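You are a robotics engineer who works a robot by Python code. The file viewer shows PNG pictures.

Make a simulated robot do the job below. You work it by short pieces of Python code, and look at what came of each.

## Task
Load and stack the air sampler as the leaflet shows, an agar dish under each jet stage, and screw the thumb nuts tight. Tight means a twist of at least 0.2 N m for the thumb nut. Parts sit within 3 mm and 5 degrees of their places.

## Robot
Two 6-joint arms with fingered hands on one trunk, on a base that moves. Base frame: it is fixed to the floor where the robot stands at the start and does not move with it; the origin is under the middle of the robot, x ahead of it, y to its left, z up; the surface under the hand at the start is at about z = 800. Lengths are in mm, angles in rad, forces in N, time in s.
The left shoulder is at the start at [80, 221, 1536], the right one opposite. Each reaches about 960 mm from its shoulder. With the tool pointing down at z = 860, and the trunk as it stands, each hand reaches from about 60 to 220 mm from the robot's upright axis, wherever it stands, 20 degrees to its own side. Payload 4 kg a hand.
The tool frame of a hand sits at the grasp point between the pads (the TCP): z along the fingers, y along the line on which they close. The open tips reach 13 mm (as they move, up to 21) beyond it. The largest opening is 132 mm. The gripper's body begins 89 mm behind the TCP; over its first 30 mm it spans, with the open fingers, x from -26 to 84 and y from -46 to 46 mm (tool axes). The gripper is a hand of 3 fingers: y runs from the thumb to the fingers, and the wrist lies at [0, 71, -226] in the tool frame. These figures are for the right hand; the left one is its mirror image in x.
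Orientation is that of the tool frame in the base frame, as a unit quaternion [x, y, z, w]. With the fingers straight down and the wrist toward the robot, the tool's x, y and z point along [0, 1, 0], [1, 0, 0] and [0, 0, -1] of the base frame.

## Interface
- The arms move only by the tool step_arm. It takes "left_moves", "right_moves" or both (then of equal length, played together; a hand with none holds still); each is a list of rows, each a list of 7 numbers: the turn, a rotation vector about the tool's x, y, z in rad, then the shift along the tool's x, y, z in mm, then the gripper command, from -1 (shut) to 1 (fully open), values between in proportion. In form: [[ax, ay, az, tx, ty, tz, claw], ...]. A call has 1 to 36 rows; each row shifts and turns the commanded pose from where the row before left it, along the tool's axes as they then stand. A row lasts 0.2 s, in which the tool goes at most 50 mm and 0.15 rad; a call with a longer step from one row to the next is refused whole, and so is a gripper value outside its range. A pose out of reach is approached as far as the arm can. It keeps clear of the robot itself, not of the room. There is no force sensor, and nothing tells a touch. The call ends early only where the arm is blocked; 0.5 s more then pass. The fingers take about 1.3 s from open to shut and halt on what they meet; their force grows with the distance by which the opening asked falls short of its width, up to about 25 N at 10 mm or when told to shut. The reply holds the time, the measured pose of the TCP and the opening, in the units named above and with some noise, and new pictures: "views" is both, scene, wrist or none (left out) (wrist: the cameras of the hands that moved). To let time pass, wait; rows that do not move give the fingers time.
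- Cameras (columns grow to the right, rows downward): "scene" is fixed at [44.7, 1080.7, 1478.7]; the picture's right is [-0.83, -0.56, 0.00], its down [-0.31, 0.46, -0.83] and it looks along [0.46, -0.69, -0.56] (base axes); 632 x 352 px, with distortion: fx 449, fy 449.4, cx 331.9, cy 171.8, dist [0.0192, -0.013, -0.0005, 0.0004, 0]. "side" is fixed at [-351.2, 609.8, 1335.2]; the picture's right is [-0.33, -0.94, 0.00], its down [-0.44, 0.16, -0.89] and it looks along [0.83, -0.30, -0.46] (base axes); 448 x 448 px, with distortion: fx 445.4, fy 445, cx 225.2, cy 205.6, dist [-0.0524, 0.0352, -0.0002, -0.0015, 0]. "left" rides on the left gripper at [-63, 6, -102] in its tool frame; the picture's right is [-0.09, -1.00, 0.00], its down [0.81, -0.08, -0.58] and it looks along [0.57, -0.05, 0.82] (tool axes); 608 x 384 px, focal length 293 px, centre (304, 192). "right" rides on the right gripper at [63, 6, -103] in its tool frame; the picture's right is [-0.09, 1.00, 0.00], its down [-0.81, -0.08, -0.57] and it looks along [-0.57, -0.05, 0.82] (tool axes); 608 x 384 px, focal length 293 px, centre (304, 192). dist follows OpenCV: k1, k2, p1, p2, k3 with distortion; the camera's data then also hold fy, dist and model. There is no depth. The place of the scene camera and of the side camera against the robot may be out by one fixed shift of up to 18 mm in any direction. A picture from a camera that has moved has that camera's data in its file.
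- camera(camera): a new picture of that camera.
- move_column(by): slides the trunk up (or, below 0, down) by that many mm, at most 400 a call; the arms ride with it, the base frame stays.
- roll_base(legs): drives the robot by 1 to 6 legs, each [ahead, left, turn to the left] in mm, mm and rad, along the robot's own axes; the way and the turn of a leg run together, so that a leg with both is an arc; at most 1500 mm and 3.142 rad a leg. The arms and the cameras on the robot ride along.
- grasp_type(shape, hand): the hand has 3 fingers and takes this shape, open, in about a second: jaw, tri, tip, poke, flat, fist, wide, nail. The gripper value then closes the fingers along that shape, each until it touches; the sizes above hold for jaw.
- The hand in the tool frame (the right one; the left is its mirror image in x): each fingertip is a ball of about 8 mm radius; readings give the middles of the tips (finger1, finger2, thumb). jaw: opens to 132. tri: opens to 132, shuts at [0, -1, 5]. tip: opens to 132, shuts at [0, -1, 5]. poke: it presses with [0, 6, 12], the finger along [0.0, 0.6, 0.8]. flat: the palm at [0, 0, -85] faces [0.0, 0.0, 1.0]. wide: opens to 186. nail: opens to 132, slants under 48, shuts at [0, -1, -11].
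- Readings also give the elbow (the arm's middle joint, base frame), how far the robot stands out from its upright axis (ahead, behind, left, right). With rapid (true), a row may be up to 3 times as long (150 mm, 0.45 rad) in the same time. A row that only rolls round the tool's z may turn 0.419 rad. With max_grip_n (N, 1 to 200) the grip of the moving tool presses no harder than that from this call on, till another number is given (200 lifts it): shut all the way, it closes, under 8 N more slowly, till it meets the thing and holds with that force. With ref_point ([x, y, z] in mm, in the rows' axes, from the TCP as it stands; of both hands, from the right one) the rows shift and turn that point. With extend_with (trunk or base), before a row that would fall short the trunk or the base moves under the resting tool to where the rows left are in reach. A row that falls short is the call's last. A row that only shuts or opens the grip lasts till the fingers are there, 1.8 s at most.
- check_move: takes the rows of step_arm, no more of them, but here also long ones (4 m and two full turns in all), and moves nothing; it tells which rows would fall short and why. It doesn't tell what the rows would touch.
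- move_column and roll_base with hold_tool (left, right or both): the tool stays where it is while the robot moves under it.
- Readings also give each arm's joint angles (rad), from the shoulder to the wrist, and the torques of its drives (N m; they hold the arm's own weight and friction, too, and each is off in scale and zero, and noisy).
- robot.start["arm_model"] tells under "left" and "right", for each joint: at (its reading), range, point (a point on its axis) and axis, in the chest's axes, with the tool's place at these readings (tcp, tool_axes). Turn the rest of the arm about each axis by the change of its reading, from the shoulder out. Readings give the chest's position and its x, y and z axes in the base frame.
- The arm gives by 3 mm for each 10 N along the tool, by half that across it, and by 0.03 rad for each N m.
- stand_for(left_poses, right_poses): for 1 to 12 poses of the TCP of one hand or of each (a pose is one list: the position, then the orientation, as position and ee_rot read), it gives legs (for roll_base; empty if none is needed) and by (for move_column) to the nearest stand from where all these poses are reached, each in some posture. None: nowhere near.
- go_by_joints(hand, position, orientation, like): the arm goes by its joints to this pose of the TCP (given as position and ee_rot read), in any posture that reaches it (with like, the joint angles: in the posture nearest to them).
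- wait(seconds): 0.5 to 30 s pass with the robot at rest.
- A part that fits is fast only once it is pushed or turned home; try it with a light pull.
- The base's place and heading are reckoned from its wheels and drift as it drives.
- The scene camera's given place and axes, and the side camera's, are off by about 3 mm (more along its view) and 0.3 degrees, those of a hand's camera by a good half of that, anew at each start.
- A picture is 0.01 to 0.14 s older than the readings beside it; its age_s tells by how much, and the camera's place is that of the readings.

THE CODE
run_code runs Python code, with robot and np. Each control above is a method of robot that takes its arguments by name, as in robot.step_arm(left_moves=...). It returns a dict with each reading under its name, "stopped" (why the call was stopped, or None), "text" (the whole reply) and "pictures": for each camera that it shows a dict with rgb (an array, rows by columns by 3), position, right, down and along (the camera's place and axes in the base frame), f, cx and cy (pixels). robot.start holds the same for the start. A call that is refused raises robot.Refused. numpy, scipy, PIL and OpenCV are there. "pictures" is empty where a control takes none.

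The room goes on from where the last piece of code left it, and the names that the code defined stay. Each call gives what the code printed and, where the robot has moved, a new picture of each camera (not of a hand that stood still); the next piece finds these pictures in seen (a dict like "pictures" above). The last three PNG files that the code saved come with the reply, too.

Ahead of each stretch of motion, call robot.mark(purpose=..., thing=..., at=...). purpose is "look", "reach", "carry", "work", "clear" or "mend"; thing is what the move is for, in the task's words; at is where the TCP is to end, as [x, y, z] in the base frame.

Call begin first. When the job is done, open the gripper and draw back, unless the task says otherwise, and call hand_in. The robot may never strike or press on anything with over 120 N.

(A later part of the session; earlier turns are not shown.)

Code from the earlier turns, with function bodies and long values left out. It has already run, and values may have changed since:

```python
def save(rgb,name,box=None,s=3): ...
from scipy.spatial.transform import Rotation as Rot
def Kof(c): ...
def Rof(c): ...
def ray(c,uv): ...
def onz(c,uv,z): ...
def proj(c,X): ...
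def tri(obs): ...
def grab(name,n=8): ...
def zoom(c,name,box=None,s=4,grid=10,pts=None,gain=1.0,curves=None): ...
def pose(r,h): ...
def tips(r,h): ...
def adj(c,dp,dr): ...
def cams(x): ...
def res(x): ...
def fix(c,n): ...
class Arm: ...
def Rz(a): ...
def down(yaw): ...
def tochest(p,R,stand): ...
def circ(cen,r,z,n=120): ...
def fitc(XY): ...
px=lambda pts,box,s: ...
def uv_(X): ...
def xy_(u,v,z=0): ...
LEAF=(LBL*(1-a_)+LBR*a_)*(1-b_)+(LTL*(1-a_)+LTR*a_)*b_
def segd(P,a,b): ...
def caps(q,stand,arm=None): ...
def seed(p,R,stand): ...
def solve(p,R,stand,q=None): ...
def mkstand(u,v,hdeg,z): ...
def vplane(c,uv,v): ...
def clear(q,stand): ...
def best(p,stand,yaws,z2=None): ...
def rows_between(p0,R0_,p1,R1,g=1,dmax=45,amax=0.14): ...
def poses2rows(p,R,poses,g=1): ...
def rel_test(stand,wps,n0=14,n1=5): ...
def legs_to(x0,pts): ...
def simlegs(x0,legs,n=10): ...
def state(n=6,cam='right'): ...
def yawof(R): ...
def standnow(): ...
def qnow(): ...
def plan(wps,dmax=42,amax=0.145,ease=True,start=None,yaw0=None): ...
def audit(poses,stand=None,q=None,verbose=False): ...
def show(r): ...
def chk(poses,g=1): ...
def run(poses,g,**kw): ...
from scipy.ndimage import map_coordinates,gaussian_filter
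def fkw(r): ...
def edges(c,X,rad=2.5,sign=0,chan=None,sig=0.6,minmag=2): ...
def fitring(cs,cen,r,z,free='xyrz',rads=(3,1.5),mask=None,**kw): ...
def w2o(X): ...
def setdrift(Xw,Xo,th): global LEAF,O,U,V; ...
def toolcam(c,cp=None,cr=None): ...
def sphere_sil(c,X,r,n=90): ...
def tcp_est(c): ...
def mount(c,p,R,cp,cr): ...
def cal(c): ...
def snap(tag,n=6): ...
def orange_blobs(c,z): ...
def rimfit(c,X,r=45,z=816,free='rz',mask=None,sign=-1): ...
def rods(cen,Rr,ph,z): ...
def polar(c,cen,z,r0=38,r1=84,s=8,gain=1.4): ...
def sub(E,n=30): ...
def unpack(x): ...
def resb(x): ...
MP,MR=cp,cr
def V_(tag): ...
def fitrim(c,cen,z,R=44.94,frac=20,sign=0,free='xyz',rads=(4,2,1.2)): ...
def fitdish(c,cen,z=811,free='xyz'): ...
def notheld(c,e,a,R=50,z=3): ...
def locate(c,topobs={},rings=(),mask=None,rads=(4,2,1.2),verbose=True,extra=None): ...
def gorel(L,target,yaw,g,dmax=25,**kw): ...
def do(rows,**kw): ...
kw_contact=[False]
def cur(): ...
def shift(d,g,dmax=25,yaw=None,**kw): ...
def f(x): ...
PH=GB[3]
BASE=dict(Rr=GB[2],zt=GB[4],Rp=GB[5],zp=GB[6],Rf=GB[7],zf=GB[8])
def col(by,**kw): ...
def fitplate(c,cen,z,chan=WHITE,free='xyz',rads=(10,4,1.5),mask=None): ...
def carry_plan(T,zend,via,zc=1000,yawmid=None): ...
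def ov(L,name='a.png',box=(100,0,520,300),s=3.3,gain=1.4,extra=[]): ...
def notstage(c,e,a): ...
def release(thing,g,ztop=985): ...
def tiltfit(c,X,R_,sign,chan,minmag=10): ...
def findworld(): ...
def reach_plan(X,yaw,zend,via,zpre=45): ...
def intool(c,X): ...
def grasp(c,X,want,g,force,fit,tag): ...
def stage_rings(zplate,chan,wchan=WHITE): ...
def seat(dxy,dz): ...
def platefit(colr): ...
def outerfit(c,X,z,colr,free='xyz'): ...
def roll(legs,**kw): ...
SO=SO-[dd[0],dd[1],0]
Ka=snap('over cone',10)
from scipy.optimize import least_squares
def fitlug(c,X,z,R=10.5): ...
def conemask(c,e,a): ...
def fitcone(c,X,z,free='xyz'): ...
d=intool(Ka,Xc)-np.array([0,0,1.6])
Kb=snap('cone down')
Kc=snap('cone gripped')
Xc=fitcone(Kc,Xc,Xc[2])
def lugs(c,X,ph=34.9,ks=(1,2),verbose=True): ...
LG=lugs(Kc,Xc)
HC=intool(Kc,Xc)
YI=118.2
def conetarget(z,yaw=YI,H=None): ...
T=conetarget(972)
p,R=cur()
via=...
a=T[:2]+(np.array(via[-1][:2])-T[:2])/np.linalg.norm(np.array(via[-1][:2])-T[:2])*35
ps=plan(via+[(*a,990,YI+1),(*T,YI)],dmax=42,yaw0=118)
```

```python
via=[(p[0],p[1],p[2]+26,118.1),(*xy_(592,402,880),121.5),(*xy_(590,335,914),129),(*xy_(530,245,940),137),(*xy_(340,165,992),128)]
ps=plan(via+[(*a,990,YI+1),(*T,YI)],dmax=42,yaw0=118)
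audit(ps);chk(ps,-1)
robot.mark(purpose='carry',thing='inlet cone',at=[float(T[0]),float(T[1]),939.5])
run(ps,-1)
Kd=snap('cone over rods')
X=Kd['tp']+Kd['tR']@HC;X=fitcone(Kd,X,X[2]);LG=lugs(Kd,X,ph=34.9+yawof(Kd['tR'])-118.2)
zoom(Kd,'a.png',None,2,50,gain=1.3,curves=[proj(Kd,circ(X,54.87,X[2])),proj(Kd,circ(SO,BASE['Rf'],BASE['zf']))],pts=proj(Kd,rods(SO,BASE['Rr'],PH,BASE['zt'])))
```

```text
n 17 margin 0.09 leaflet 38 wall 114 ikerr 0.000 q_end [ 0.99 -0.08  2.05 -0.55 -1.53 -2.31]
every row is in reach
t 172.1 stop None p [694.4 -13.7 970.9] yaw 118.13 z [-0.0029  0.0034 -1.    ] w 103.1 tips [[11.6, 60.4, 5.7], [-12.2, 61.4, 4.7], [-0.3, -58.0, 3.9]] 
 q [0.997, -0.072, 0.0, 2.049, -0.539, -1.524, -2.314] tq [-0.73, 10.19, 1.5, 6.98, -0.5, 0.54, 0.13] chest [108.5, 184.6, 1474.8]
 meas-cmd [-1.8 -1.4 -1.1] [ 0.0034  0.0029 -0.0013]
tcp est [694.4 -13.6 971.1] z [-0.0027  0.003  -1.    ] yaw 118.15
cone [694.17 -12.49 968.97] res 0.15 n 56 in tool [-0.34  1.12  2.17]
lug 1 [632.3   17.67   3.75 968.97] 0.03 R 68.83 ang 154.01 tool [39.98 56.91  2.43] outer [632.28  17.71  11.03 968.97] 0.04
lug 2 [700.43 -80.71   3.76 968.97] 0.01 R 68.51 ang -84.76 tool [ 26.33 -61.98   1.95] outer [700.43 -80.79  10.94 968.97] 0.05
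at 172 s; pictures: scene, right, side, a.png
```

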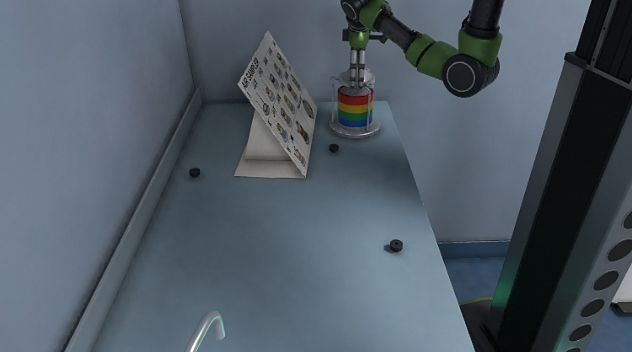

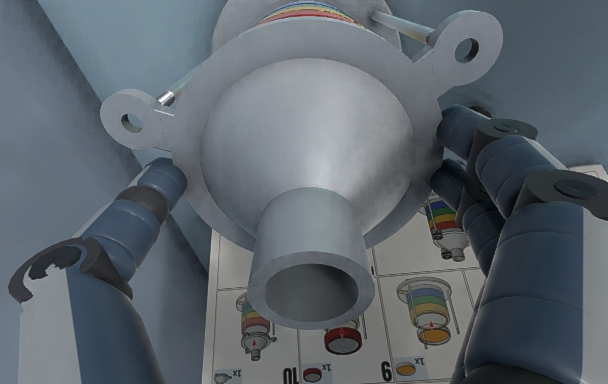

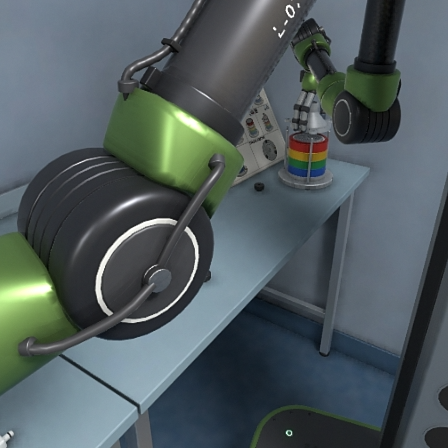

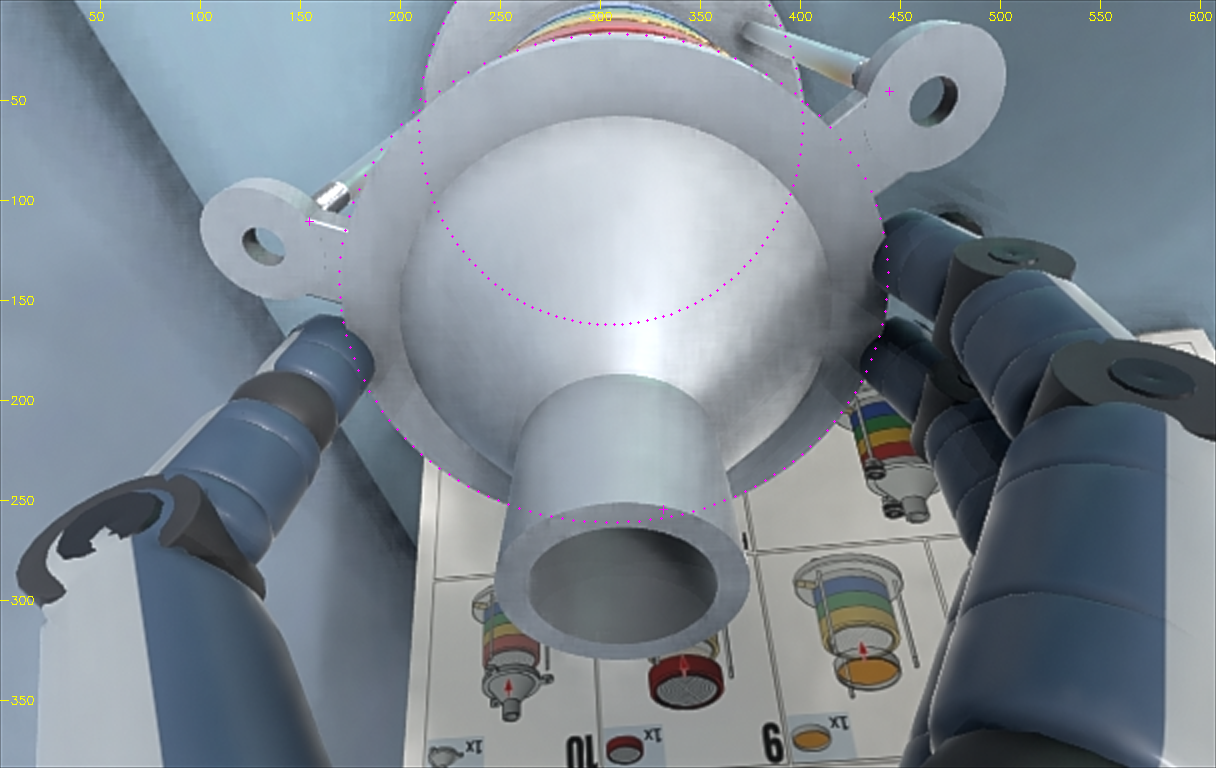

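```python
Kd=snap('cone over rods2',12)
def rodlines(c,ks=(1,2),z0=817,z1=951,r=3.0,n=40):
    out=[]
    for k in ks:
        P=rods(SO,BASE['Rr'],PH,0)[k];v=P[:2]-c['position'][:2];d=np.linalg.norm(v);v/=d;nn=np.array([-v[1],v[0]])
        for s in (1,-1):
            q=P[:2]+s*nn*r*np.sqrt(1-(r/d)**2)-v*r*r/d
            out.append(np.c_[np.tile(q,(n,1)),np.linspace(z0,z1,n)])
    return out
cv=[proj(Kd,l) for l in rodlines(Kd)]+[proj(Kd,circ(SO,BASE['Rf'],BASE['zf'],240))]
zoom(Kd,'a.png',(355,0,505,95),8,10,gain=1.2,curves=cv)
zoom(Kd,'b.png',(95,35,245,140),8,10,gain=1.2,curves=cv)
zoom(Kd,'c.png',(200,0,410,70),6,10,gain=1.2,curves=cv)
```

```text
tcp est [694.4 -13.6 971.1] z [-0.0027  0.003  -1.    ] yaw 118.15
at 172 s; pictures: a.png, b.png, c.png
```

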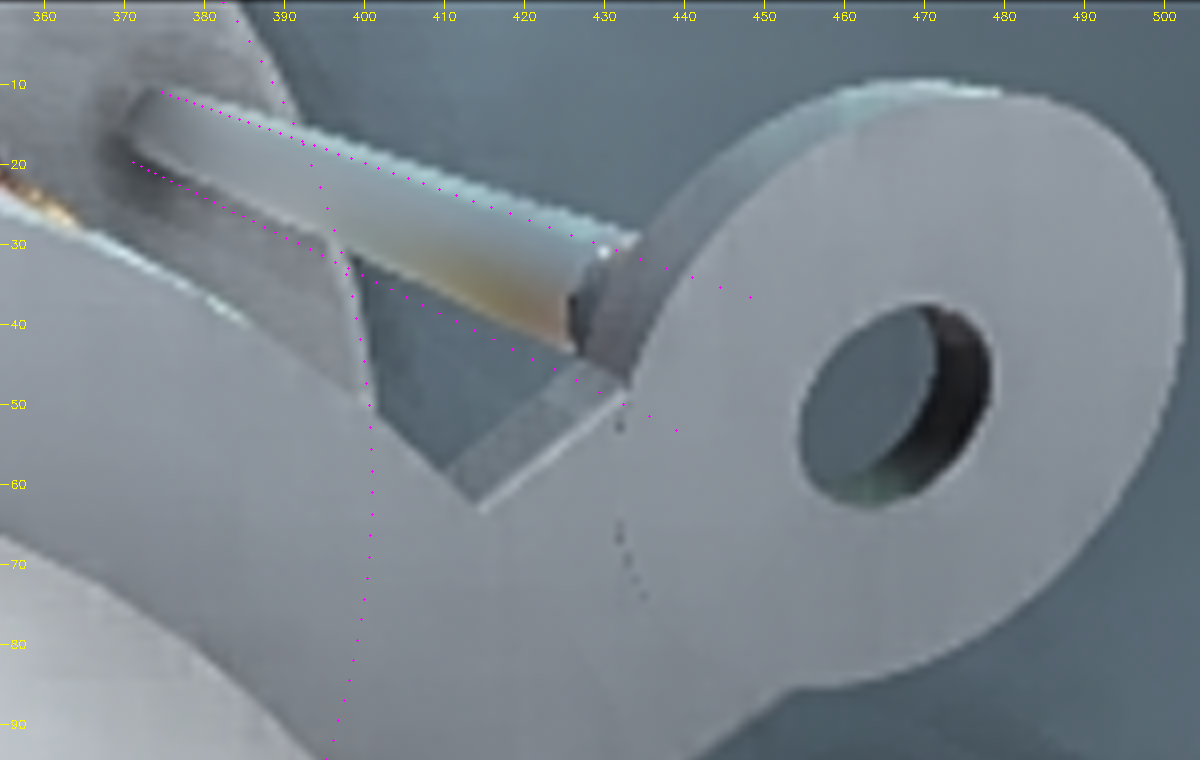

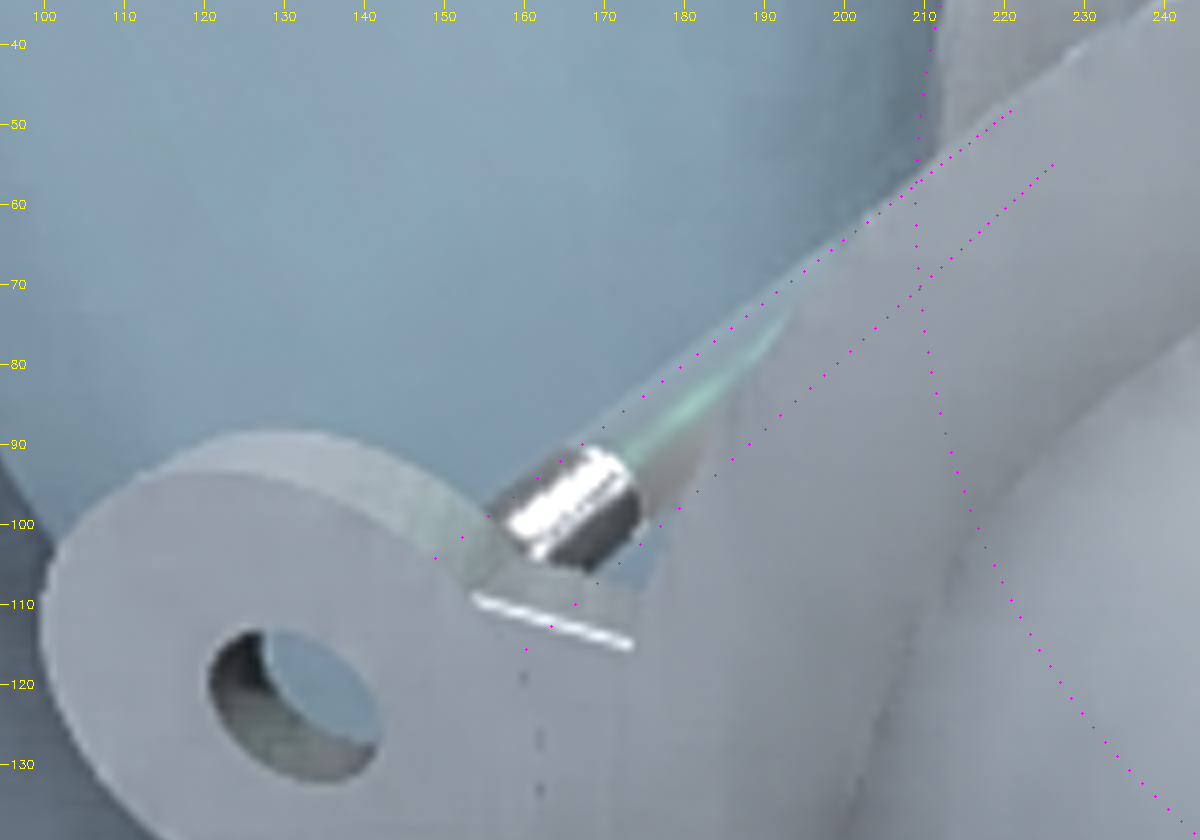

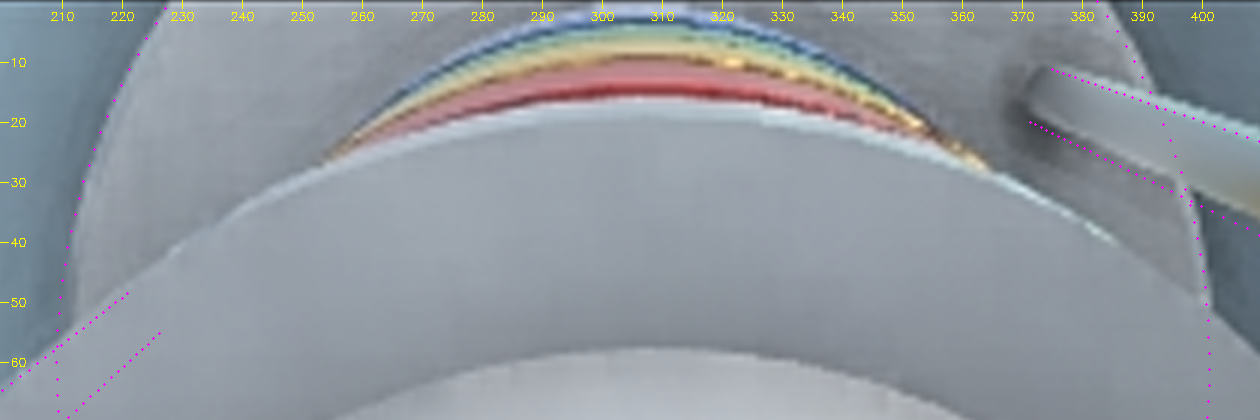

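```python
# cone model from the table picture (level)
def conc(c,X,r,z,sign=0,rads=(4,2,1.2),mask=None):
    return fitring([c],X,r,z,'xyr',sign=sign,rads=rads,minmag=3,mask=mask)
Xt=fitcone(Kc,Xc,Xc[2])
print('base ring',conc(Kc,Xt,42.5,Xt[2])[:2])
for h in (56,57,58,59,60):
    x,e,E=conc(Kc,Xt,12,Xt[2]+h,sign=1,rads=(8,4,2));x2,e2,E2=conc(Kc,Xt,16,Xt[2]+h,sign=0,rads=(8,4,2));print(h,(x[:2]-Xt[:2]).round(2),x[2],e,'|',(x2[:2]-Xt[:2]).round(2),x2[2],e2)
def lineedges(c,L,rad,sign=0,sig=0.6,minmag=3,chan=None):
    img=np.asarray(c['rgb'],float);g=gaussian_filter(img,(sig,sig,0))
    uv=proj(c,L);t=uv[-1]-uv[0];n=np.array([t[1],-t[0]])/np.linalg.norm(t)
    s=np.arange(-rad-.5,rad+.51,.125);P=uv[:,None]+s[None,:,None]*n
    v=np.stack([map_coordinates(g[...,i],[P[...,1],P[...,0]],order=3,mode='nearest') for i in range(3)],-1)
    d=np.linalg.norm(v[:,8:]-v[:,:-8],axis=-1);ss=s[4:-4];k=d.argmax(1);ok=(k>0)&(k<len(ss)-1)&(d.max(1)>minmag)
    return uv+ss[k][:,None]*n,ok,ss[k],d.max(1)
Ls=rodlines(Kd,z0=822,z1=948,n=43)
for L in Ls:
    e,ok,s,m=lineedges(Kd,L,3)
    print([(int(z),round(float(a),1),int(b)) for z,a,b in zip(L[:,2],s,m)])
```

```text
cone [720.36 472.38 812.83] res 0.03 n 103 in tool [-0.18  1.51  1.54]
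base ring (array([720.36, 472.36,  43.81, 812.83]), 0.06)
56 [-0.91 -0.17] 12.09 0.21 | [-0.16 -0.28] 16.15 0.3
57 [2.5  1.17] 12.43 0.04 | [2.52 1.16] 16.62 0.04
58 [1.22 0.58] 12.16 0.04 | [1.24 0.58] 16.26 0.03
59 [-0.06  0.  ] 11.9 0.04 | [-0.04 -0.01] 15.9 0.03
60 [-1.34 -0.58] 11.63 0.04 | [-1.32 -0.59] 15.55 0.03
[(822, 1.4, 21), (825, 1.5, 25), (828, 1.5, 23), (831, 1.2, 30), (834, 1.4, 35), (837, 1.5, 33), (840, 1.2, 42), (843, 1.5, 49), (846, 1.6, 45), (849, 1.5, 42), (852, 1.6, 49), (855, 1.6, 42), (858, 1.4, 31), (861, 1.6, 29), (864, 1.6, 31), (867, 1.8, 61), (870, 2.0, 72), (873, 1.9, 70), (876, 1.9, 73), (879, 2.0, 67), (882, 1.9, 71), (885, 2.1, 61), (888, 2.0, 64), (891, 2.1, 54), (894, 2.0, 63), (897, 2.0, 56), (900, 2.1, 62), (903, 2.0, 59), (906, 2.2, 58), (909, 2.1, 59), (912, 2.1, 47), (915, 2.4, 48), (918, 2.4, 45), (921, 2.2, 43), (924, 2.8, 53), (927, 2.6, 56), (930, 2.6, 52), (933, 2.9, 45), (936, 3.0, 30), (939, -3.0, 4), (942, -3.0, 6), (945, 3.0, 3), (948, -0.1, 1)]
[(822, 1.2, 47), (825, 1.4, 48), (828, 1.2, 51), (831, 1.2, 50), (834, 1.1, 45), (837, 1.2, 44), (840, 1.5, 36), (843, 1.4, 31), (846, 1.5, 36), (849, 1.6, 31), (852, 1.6, 27), (855, 1.6, 23), (858, 1.5, 29), (861, 1.5, 30), (864, 1.5, 28), (867, 1.4, 28), (870, 1.4, 33), (873, 1.4, 36), (876, 1.8, 31), (879, 1.6, 34), (882, 2.0, 28), (885, 1.6, 22), (888, 0.1, 14), (891, 0.6, 28), (894, 2.0, 52), (897, 1.9, 46), (900, 1.8, 46), (903, 2.1, 37), (906, 2.1, 36), (909, 2.2, 29), (912, 2.2, 26), (915, 2.1, 26), (918, 2.1, 20), (921, 2.1, 17), (924, 2.1, 13), (927, 2.2, 14), (930, 2.5, 13), (933, 2.4, 21), (936, 2.6, 31), (939, 2.8, 24), (942, 2.6, 23), (945, -2.0, 15), (948, 1.2, 1)]
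[(822, 2.6, 1), (825, 2.1, 1), (828, 2.4, 1), (831, 0.0, 1), (834, 0.2, 1), (837, 1.2, 1), (840, 1.8, 1), (843, 3.0, 1), (846, -1.6, 1), (849, 3.0, 0), (852, 2.6, 1), (855, 1.1, 1), (858, 0.0, 1), (861, -0.6, 1), (864, -2.9, 1), (867, -3.0, 1), (870, 2.0, 0), (873, 1.6, 0), (876, -2.4, 0), (879, 0.5, 0), (882, 3.0, 0), (885, -3.0, 1), (888, -1.4, 0), (891, -0.4, 0), (894, -3.0, 0), (897, 3.0, 1), (900, 2.6, 1), (903, 0.1, 1), (906, 3.0, 1), (909, -2.9, 1), (912, -2.9, 5), (915, -2.9, 3), (918, -3.0, 2), (921, -2.4, 11), (924, -1.5, 15), (927, -0.1, 12), (930, -1.2, 18), (933, -2.0, 72), (936, -1.5, 56), (939, -1.5, 58), (942, -3.0, 15), (945, 2.0, 34), (948, -0.6, 43)]
[(822, -1.8, 13), (825, -1.8, 14), (828, -1.6, 15), (831, -1.4, 12), (834, -1.4, 10), (837, -1.4, 9), (840, -1.6, 18), (843, -1.4, 30), (846, -1.1, 35), (849, -1.0, 33), (852, -0.9, 32), (855, -0.9, 30), (858, -0.9, 31), (861, -0.8, 30), (864, -0.8, 27), (867, -1.0, 27), (870, -0.8, 21), (873, -0.9, 14), (876, -1.1, 14), (879, -1.1, 22), (882, -1.1, 23), (885, -1.2, 21), (888, -1.1, 18), (891, -1.2, 17), (894, -1.2, 13), (897, -1.1, 12), (900, -1.4, 14), (903, -1.2, 11), (906, -1.4, 12), (909, -1.4, 12), (912, -1.4, 13), (915, 3.0, 14), (918, -1.4, 13), (921, -1.5, 11), (924, -1.4, 11), (927, 3.0, 10), (930, 1.2, 66), (933, 2.2, 116), (936, 2.0, 127), (939, 1.9, 124), (942, 2.0, 112), (945, 0.9, 11), (948, 1.9, 8)]
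at 172 s; pictures: none, as the robot has not moved
```

```python
CONE=[((0,0,0),54.87,0),((0,0,0),43.81,0),((0,0,59),11.9,1),((0,0,59),15.9,0)]
for k in (1,2):
    a_=np.radians(120*k);CONE+=[((68.84*np.cos(a_),68.84*np.sin(a_),0),3.71,0),((68.84*np.cos(a_),68.84*np.sin(a_),0),11.0,0)]
def conepose(c,X,ph,rv=(0,0),rads=(3,1.5,1.0),verbose=True):
    x=np.r_[X,rv[0],rv[1],0.]
    Rm=lambda x:Rot.from_rotvec([x[3]*1e-3,x[4]*1e-3,0]).as_matrix()@Rz(np.radians(ph)+x[5]*1e-3)
    for rad in rads:
        E=[]
        for cen,r,sg in CONE:
            P=circ(cen,r,cen[2],int(min(180,max(40,r*6))))@Rm(x).T+x[:3];e,ok=edges(c,P,rad,sign=sg,minmag=5);E.append(ray(c,e[ok]))
        def f(x):
            R_=Rm(x);o=R_.T@(c['position']-x[:3]);out=[]
            for (cen,r,sg),e in zip(CONE,E):
                d=e@R_;t=(cen[2]-o[2])/d[:,2];P=o+d*t[:,None];out.append((np.hypot(P[:,0]-cen[0],P[:,1]-cen[1])-r)*(110/np.maximum(t,60)))
            return np.concatenate(out)
        s=least_squares(f,x,loss='cauchy',f_scale=0.1);x=s.x
    R_=Rm(x);H=np.array([x[:3]+R_@[68.84*np.cos(k*2*np.pi/3),68.84*np.sin(k*2*np.pi/3),-4] for k in range(3)])
    if verbose: print('cone',x[:3].round(2),'normal',R_[:,2].round(4),'ph %.2f'%(ph+np.degrees(x[5]*1e-3)),'res %.3f'%np.median(np.abs(s.fun)),'in tool',intool(c,x[:3]).round(2),(c['tR'].T@R_[:,2]).round(4))
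    return x[:3],R_,H
def locrods(c,spec,ringmask=None,rads=(3.2,1.5),verbose=True,tops={},rr=3.0):
    """spec: [(k,side,z0,z1)]"""
    p0,R0_=c['tp'],c['tR'];x=np.zeros(6)
    mk=lambda x:mount(c,p0+x[:3],Rot.from_rotvec(x[3:]*1e-3).as_matrix()@R0_,MP,MR)
    RT=rods(SO,BASE['Rr'],PH,BASE['zt'])
    for rad in rads:
        cc=mk(x);E=[]
        for k,sd,z0,z1 in spec:
            L=rodlines(cc,(k,),z0,z1,n=max(4,int((z1-z0)/2)))[sd];e,ok,_,_=lineedges(cc,L,rad,minmag=8);E.append((k,sd,e[ok]))
        er=np.zeros((0,2))
        if ringmask:
            e,ok=edges(cc,circ(SO,BASE['Rf'],BASE['zf'],360),rad,sign=-1,minmag=5);er=e[ok&ringmask(e)]
        def f(x):
            cc=mk(x);r=list(x[:3]/[3,3,1.0])+list(x[3:]/[1.5,1.5,6]);out=[]
            for k,sd,e in E:
                d=ray(cc,e)[:,:2];d/=np.linalg.norm(d,axis=1)[:,None];v=RT[k][:2]-cc['position'][:2]
                dist=v[0]*d[:,1]-v[1]*d[:,0];out+=list(dist-rr*(1 if sd==0 else -1))
            if len(er): out+=list(np.hypot(*(onz(cc,er,BASE['zf'])[:,:2]-SO[:2]).T)-BASE['Rf'])
            for k,uv in tops.items(): r+=list((proj(cc,RT[k])-uv)/0.5)
            out=np.array(out);f.out=out
            return np.r_[r,np.sign(out)*np.sqrt(np.log1p((out/0.2)**2))*0.7]
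        s=least_squares(f,x);x=s.x;f(x)
    cc=mk(x)
    if verbose: print('pose corr',x.round(2),'n',[len(e[2]) for e in E],len(er),'med %.3f'%np.median(np.abs(f.out)),'tcp-S',(cc['tp']-SO).round(2),'z',cc['tR'][:,2].round(4))
    return cc
rm=lambda e:((e[:,0]<240)&(e[:,1]<50))|((e[:,0]>380)&((e[:,1]<13)|((e[:,1]>33)&(e[:,1]<48))))
Ld=locrods(Kd,[(1,0,822,933),(1,1,822,933),(2,0,932,939),(2,1,880,924)],rm)
X,Rc,H=conepose(Ld,Ld['tp']+Ld['tR']@HC,34.9)
print('hole-rod',(H-rods(SO,BASE['Rr'],PH,BASE['zt'])).round(2))
cv=[proj(Ld,l) for l in rodlines(Ld)]+[proj(Ld,circ(SO,BASE['Rf'],BASE['zf'],240))]+[proj(Ld,circ(cen,r,cen[2],60)@Rc.T+X) for cen,r,sg in CONE]
zoom(Ld,'a.png',(355,0,505,95),8,10,gain=1.2,curves=cv)
zoom(Ld,'b.png',(95,35,245,140),8,10,gain=1.2,curves=cv)
conepose(Kc,Xt,34.8);
```

```text
pose corr [ 1.03  0.01  0.65 -0.96  0.77  2.15] n [55, 52, 4, 22] 36 med 0.057 tcp-S [-1.7000e-01 -2.7500e+00  9.7179e+02] z [-0.0035  0.002  -1.    ]
cone [695.61 -12.02 969.84] normal [0.0056 0.0015 1.    ] ph 34.84 res 0.052 in tool [-0.91  1.33  1.96] [-0.0036  0.0021 -1.    ]
hole-rod [[ 6.000e-02 -1.220e+00  1.427e+01]
 [ 1.000e-02 -1.040e+00  1.495e+01]
 [-1.300e-01 -1.170e+00  1.472e+01]]
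cone [720.38 472.39 812.82] normal [-7.e-04 -1.e-04  1.e+00] ph 34.80 res 0.043 in tool [-0.2   1.51  1.55] [-2.0e-04  1.2e-03 -1.0e+00]
at 172 s; pictures: a.png, b.png
```

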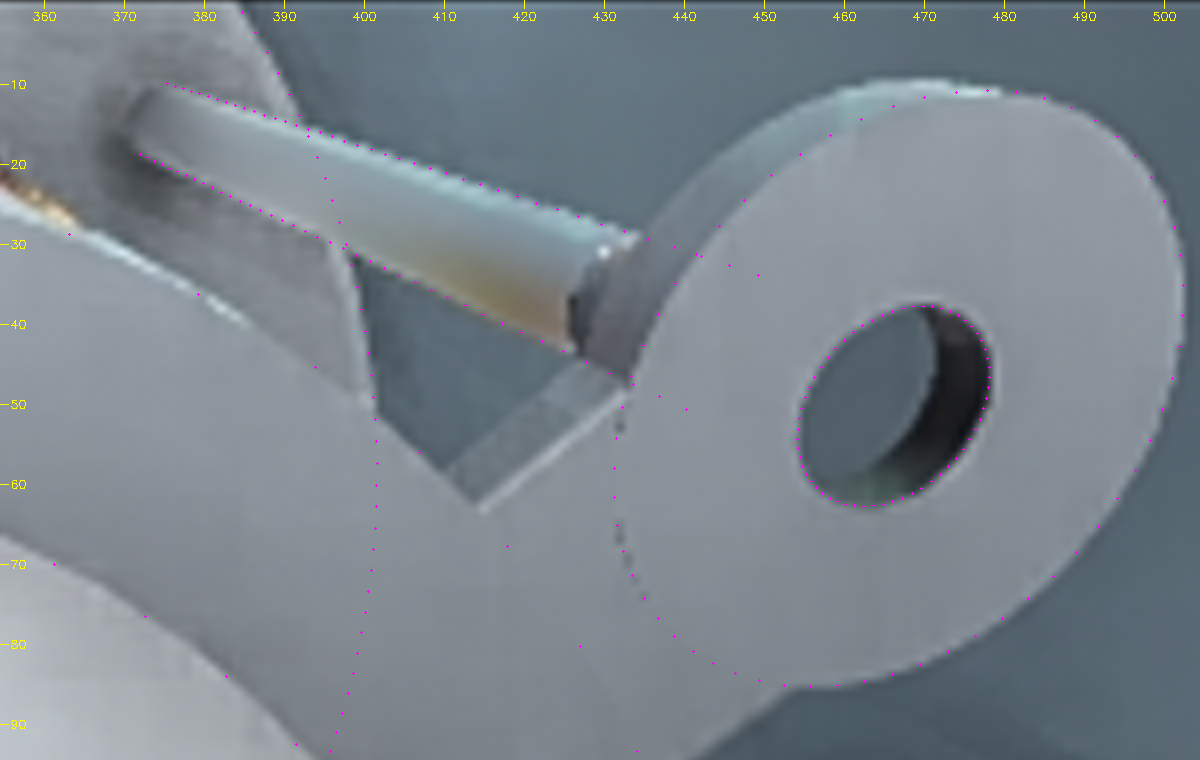

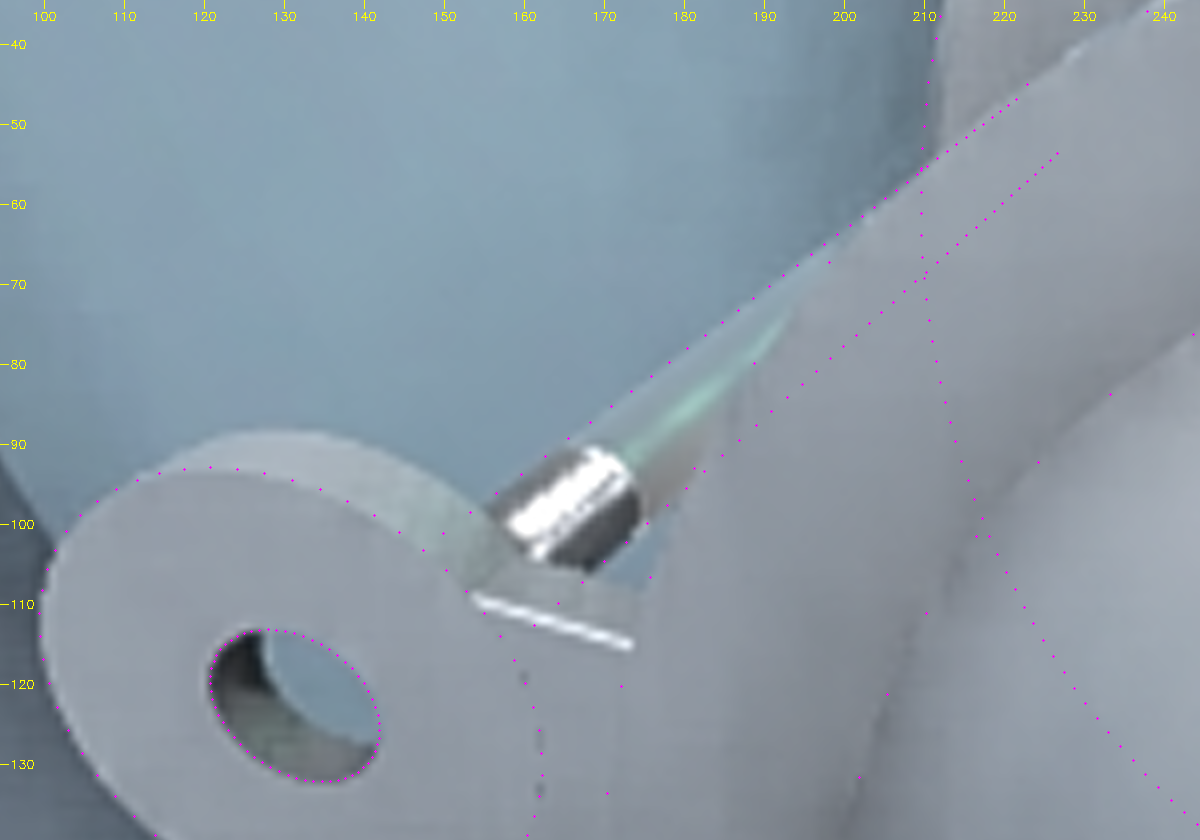

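```python
kw_contact[0]=True
def nudge(d,rv=(0,0,0),g=-1,fr=((0.8,0.55),(1,1)),**kw):
    p,R=cur();d=np.array(d,float)
    return run([(p+d*[a,a,b],Rot.from_rotvec(np.array(rv,float)*a).as_matrix()@R) for a,b in fr],g,**kw)
nudge([0,1.1,-12.5],rv=(0.001,-0.004,0.0012))
Ke=snap('cone at tops',10)
Le=locrods(Ke,[(1,0,822,925),(1,1,822,925),(2,1,880,920)],rm)
X,Rc,H=conepose(Le,Le['tp']+Le['tR']@HC,34.9)
print('hole-rod',(H-rods(SO,BASE['Rr'],PH,BASE['zt'])).round(2))
RT=rods(SO,BASE['Rr'],PH,BASE['zt'])
cv=[proj(Le,l) for l in rodlines(Le)]+[proj(Le,circ(SO,BASE['Rf'],BASE['zf'],240))]+[proj(Le,circ(P,2.4,P[2],30)) for P in RT]
zoom(Le,'a.png',(355,0,505,95),8,10,gain=1.2,curves=cv)
zoom(Le,'b.png',(95,35,245,140),8,10,gain=1.2,curves=cv)
```

```text
t 173.0 stop None p [695.8 -11.7 959.3] yaw 118.13 z [-0.0029  0.0034 -1.    ] w 103.1 tips [[11.6, 60.4, 5.7], [-12.2, 61.4, 4.7], [-0.3, -58.0, 3.9]] 
 q [0.993, -0.08, 0.0, 2.021, -0.541, -1.494, -2.292] tq [-0.43, 9.03, 0.69, 8.2, -0.48, 0.57, 0.13] chest [108.6, 184.6, 1474.8]
 meas-cmd [ 0.1 -0.1  0.1] [ 0.0015  0.0062 -0.0021]
tcp est [695.8 -12.1 959.1] z [-0.0034  0.003  -1.    ] yaw 118.16
pose corr [ 0.27 -0.39  0.33 -0.6   0.13  1.94] n [51, 49, 19] 39 med 0.055 tcp-S [ 4.5000e-01 -1.6000e+00  9.5947e+02] z [-0.0036  0.0023 -1.    ]
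cone [696.23 -10.87 957.52] normal [0.0056 0.0012 1.    ] ph 34.82 res 0.050 in tool [-0.92  1.33  1.95] [-0.0034  0.0021 -1.    ]
hole-rod [[ 0.68 -0.08  1.97]
 [ 0.63  0.13  2.64]
 [ 0.47 -0.02  2.38]]
at 173 s; pictures: scene, right, side, a.png, b.png
```

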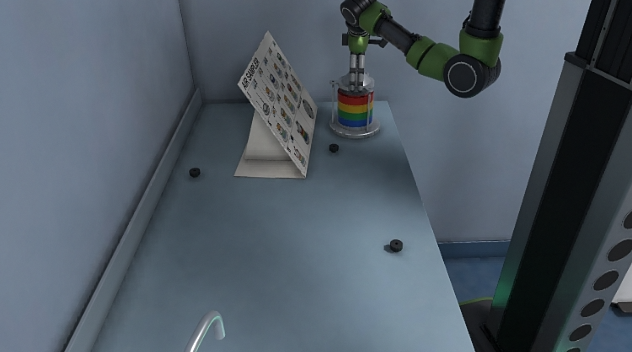

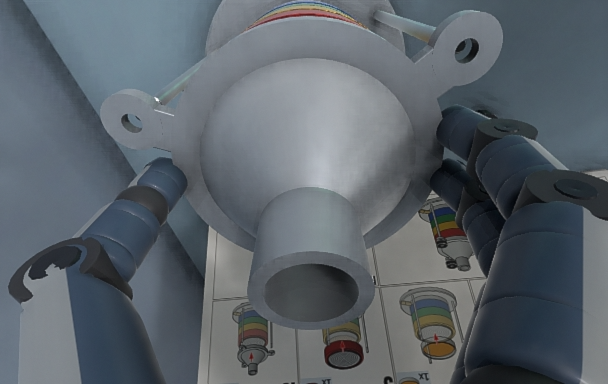

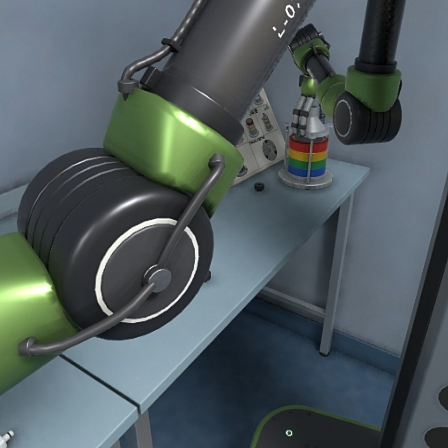

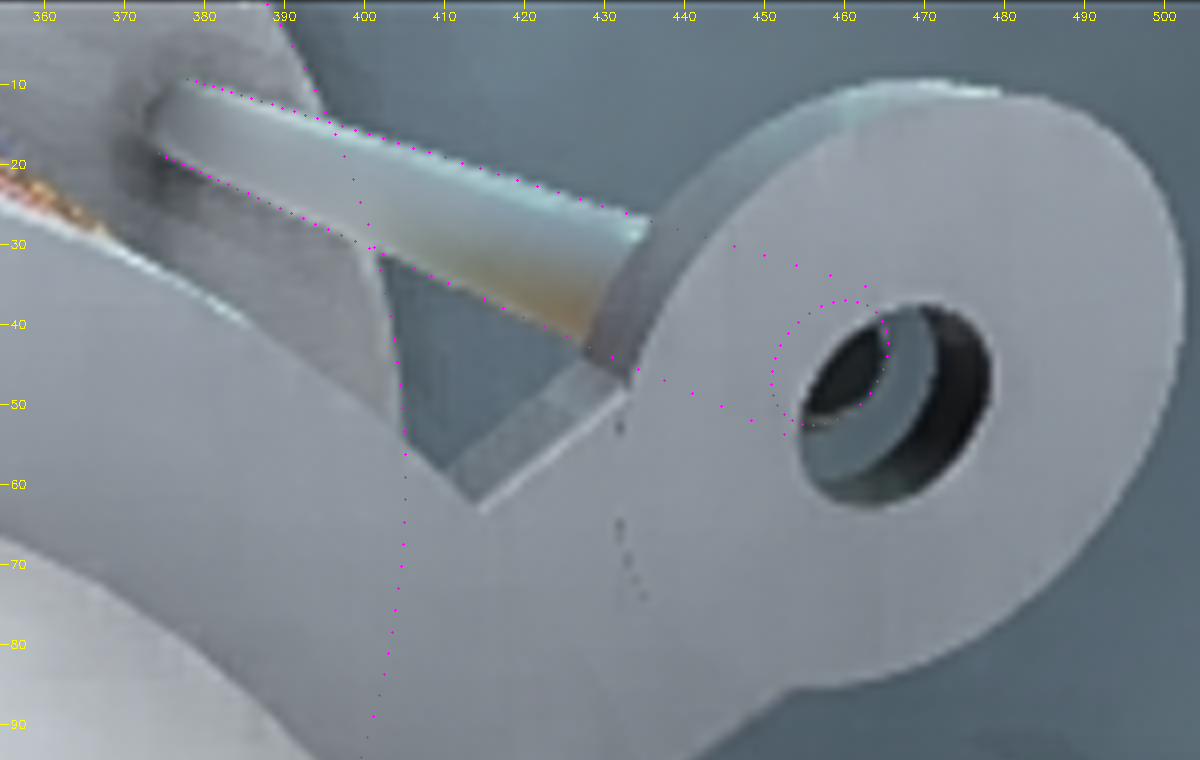

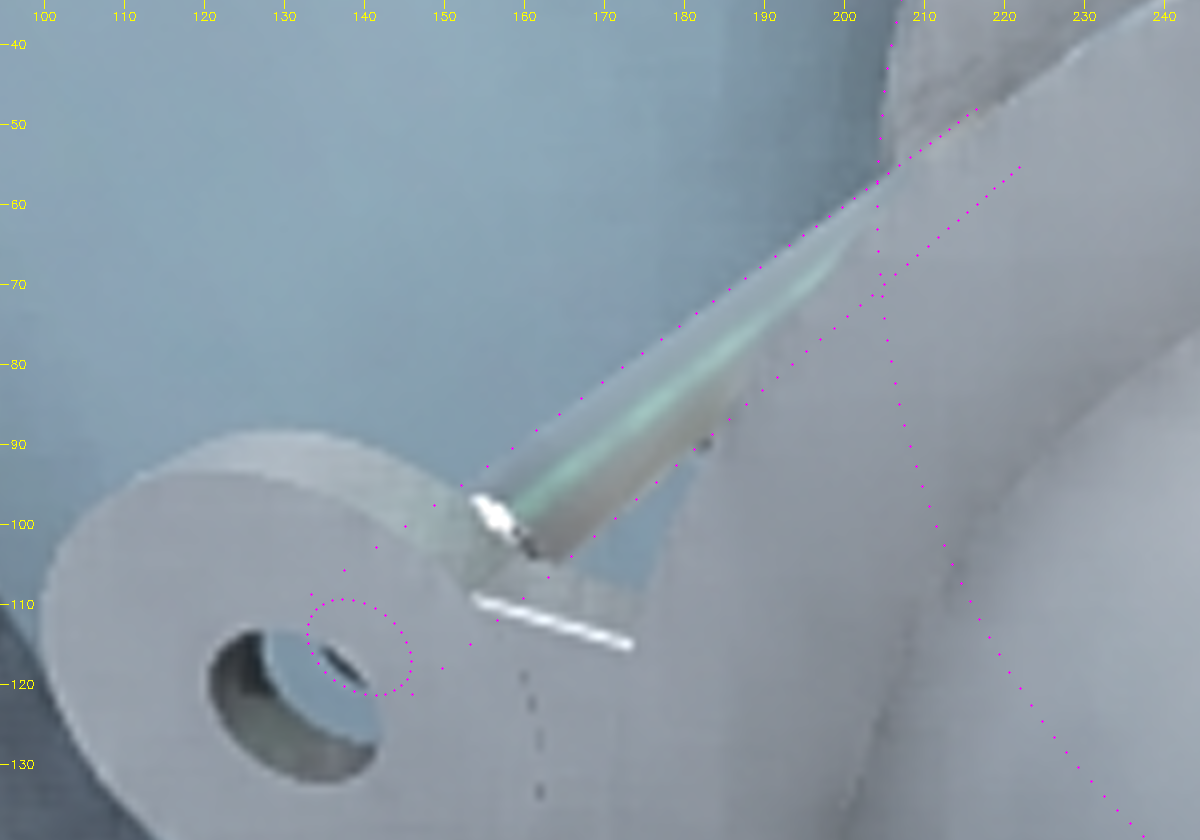

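```python
nudge([-0.45,0,-13],fr=((1,0.2),(1,0.55),(1,1)))
Kf=snap('cone on rods',8)
Lf=locrods(Kf,[(1,0,822,912),(1,1,822,912),(2,1,880,910)],rm)
X,Rc,H=conepose(Lf,Lf['tp']+Lf['tR']@HC,34.9)
print('hole-rod',(H-rods(SO,BASE['Rr'],PH,BASE['zt'])).round(2))
zoom(Lf,'a.png',None,2,50,gain=1.3)
```

```text
t 174.2 stop None p [696.9 -12.  945.8] yaw 118.13 z [-0.0029  0.0034 -1.    ] w 103.1 tips [[11.6, 60.4, 5.7], [-12.2, 61.4, 4.7], [-0.3, -58.0, 3.9]] 
 q [0.991, -0.093, 0.0, 1.993, -0.545, -1.461, -2.269] tq [-0.28, 8.66, 0.89, 7.43, -0.57, 0.53, -0.02] chest [108.6, 184.6, 1474.8]
 meas-cmd [ 1.6 -0.4 -0.4] [ 0.0015  0.0062 -0.0021]
tcp est [695.1 -12.  946.2] z [-0.0034  0.0029 -1.    ] yaw 118.14
pose corr [-0.    0.09  0.12 -0.59 -0.1   2.47] n [43, 44, 15] 36 med 0.058 tcp-S [-5.2000e-01 -9.9000e-01  9.4637e+02] z [-0.0033  0.0023 -1.    ]
cone [695.27 -10.27 944.41] normal [0.0054 0.0013 1.    ] ph 34.81 res 0.051 in tool [-0.92  1.32  1.96] [-0.0035  0.0022 -1.    ]
hole-rod [[ -0.27   0.51 -11.13]
 [ -0.32   0.74 -10.48]
 [ -0.5    0.58 -10.72]]
at 174 s; pictures: scene, right, side, a.png
```

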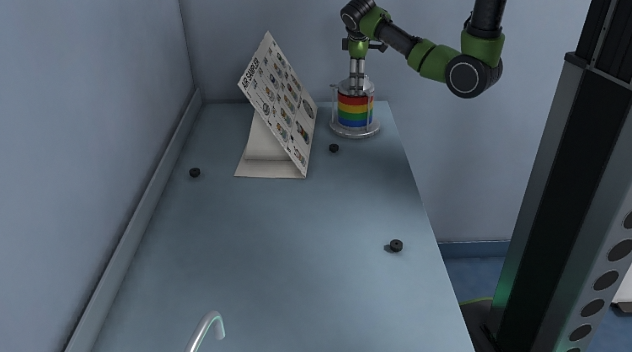

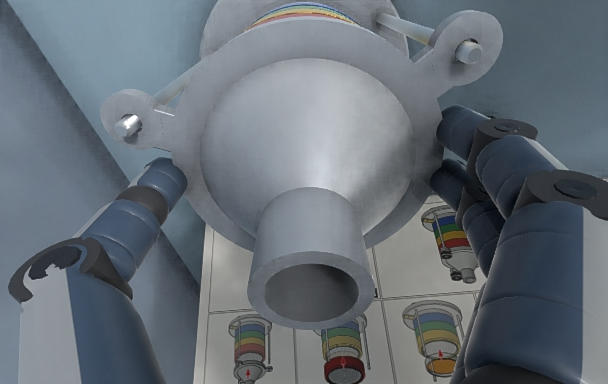

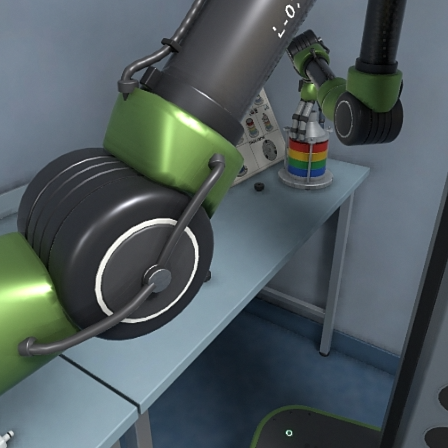

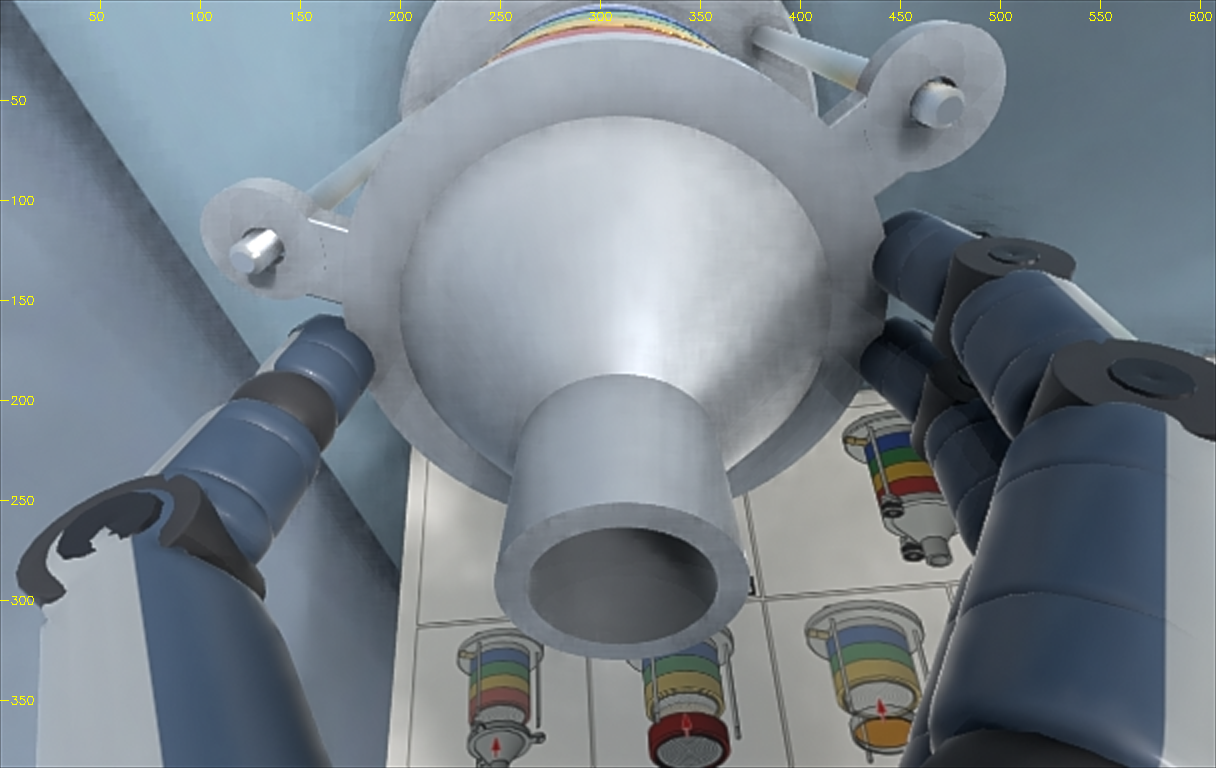

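```python
nudge([0.6,-0.55,-9.5],fr=((1,0.35),(1,0.7),(1,1)))
Kg=snap('cone seated',8)
Lg=locrods(Kg,[(1,0,822,902),(1,1,822,902),(2,1,880,902)],rm)
X,Rc,H=conepose(Lg,Lg['tp']+Lg['tR']@HC,34.9)
print('hole-rod',(H-rods(SO,BASE['Rr'],PH,BASE['zt'])).round(2))
zoom(Lg,'a.png',None,2,50,gain=1.3)
cs=grab('side',8);zoom(cs,'b.png',(265,95,355,195),9,10,gain=1.2)
cs2=grab('scene',8);zoom(cs2,'c.png',(315,55,400,145),10,10,gain=1.2)
```

```text
t 175.0 stop None p [696.8 -11.7 938.7] yaw 118.13 z [-5.0e-04  1.9e-03 -1.0e+00] w 103.1 tips [[11.6, 60.4, 5.7], [-12.2, 61.4, 4.7], [-0.3, -58.0, 3.9]] 
 q [0.993, -0.094, 0.0, 1.97, -0.546, -1.438, -2.257] tq [-0.3, 8.14, 1.04, 6.79, -0.19, 0.28, 0.17] chest [108.1, 184.8, 1474.9]
 meas-cmd [0.9 0.4 2. ] [ 0.0001  0.0038 -0.0021]
tcp est [696.  -12.1 938.5] z [-1.0e-04  2.1e-03 -1.0e+00] yaw 118.18
pose corr [ 0.1  -0.17  0.06 -0.34  0.88  1.79] n [40, 40, 11] 35 med 0.051 tcp-S [ 4.9000e-01 -1.3700e+00  9.3858e+02] z [-0.001   0.0018 -1.    ]
cone [696.22 -10.6  936.94] normal [-2.e-03  7.e-04  1.e+00] ph 34.81 res 0.055 in tool [-0.89  1.4   1.64] [ 0.0014  0.0036 -1.    ]
hole-rod [[  0.71   0.19 -18.17]
 [  0.65   0.42 -18.39]
 [  0.48   0.26 -18.19]]
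at 175 s; pictures: scene, right, side, a.png, b.png, c.png
```

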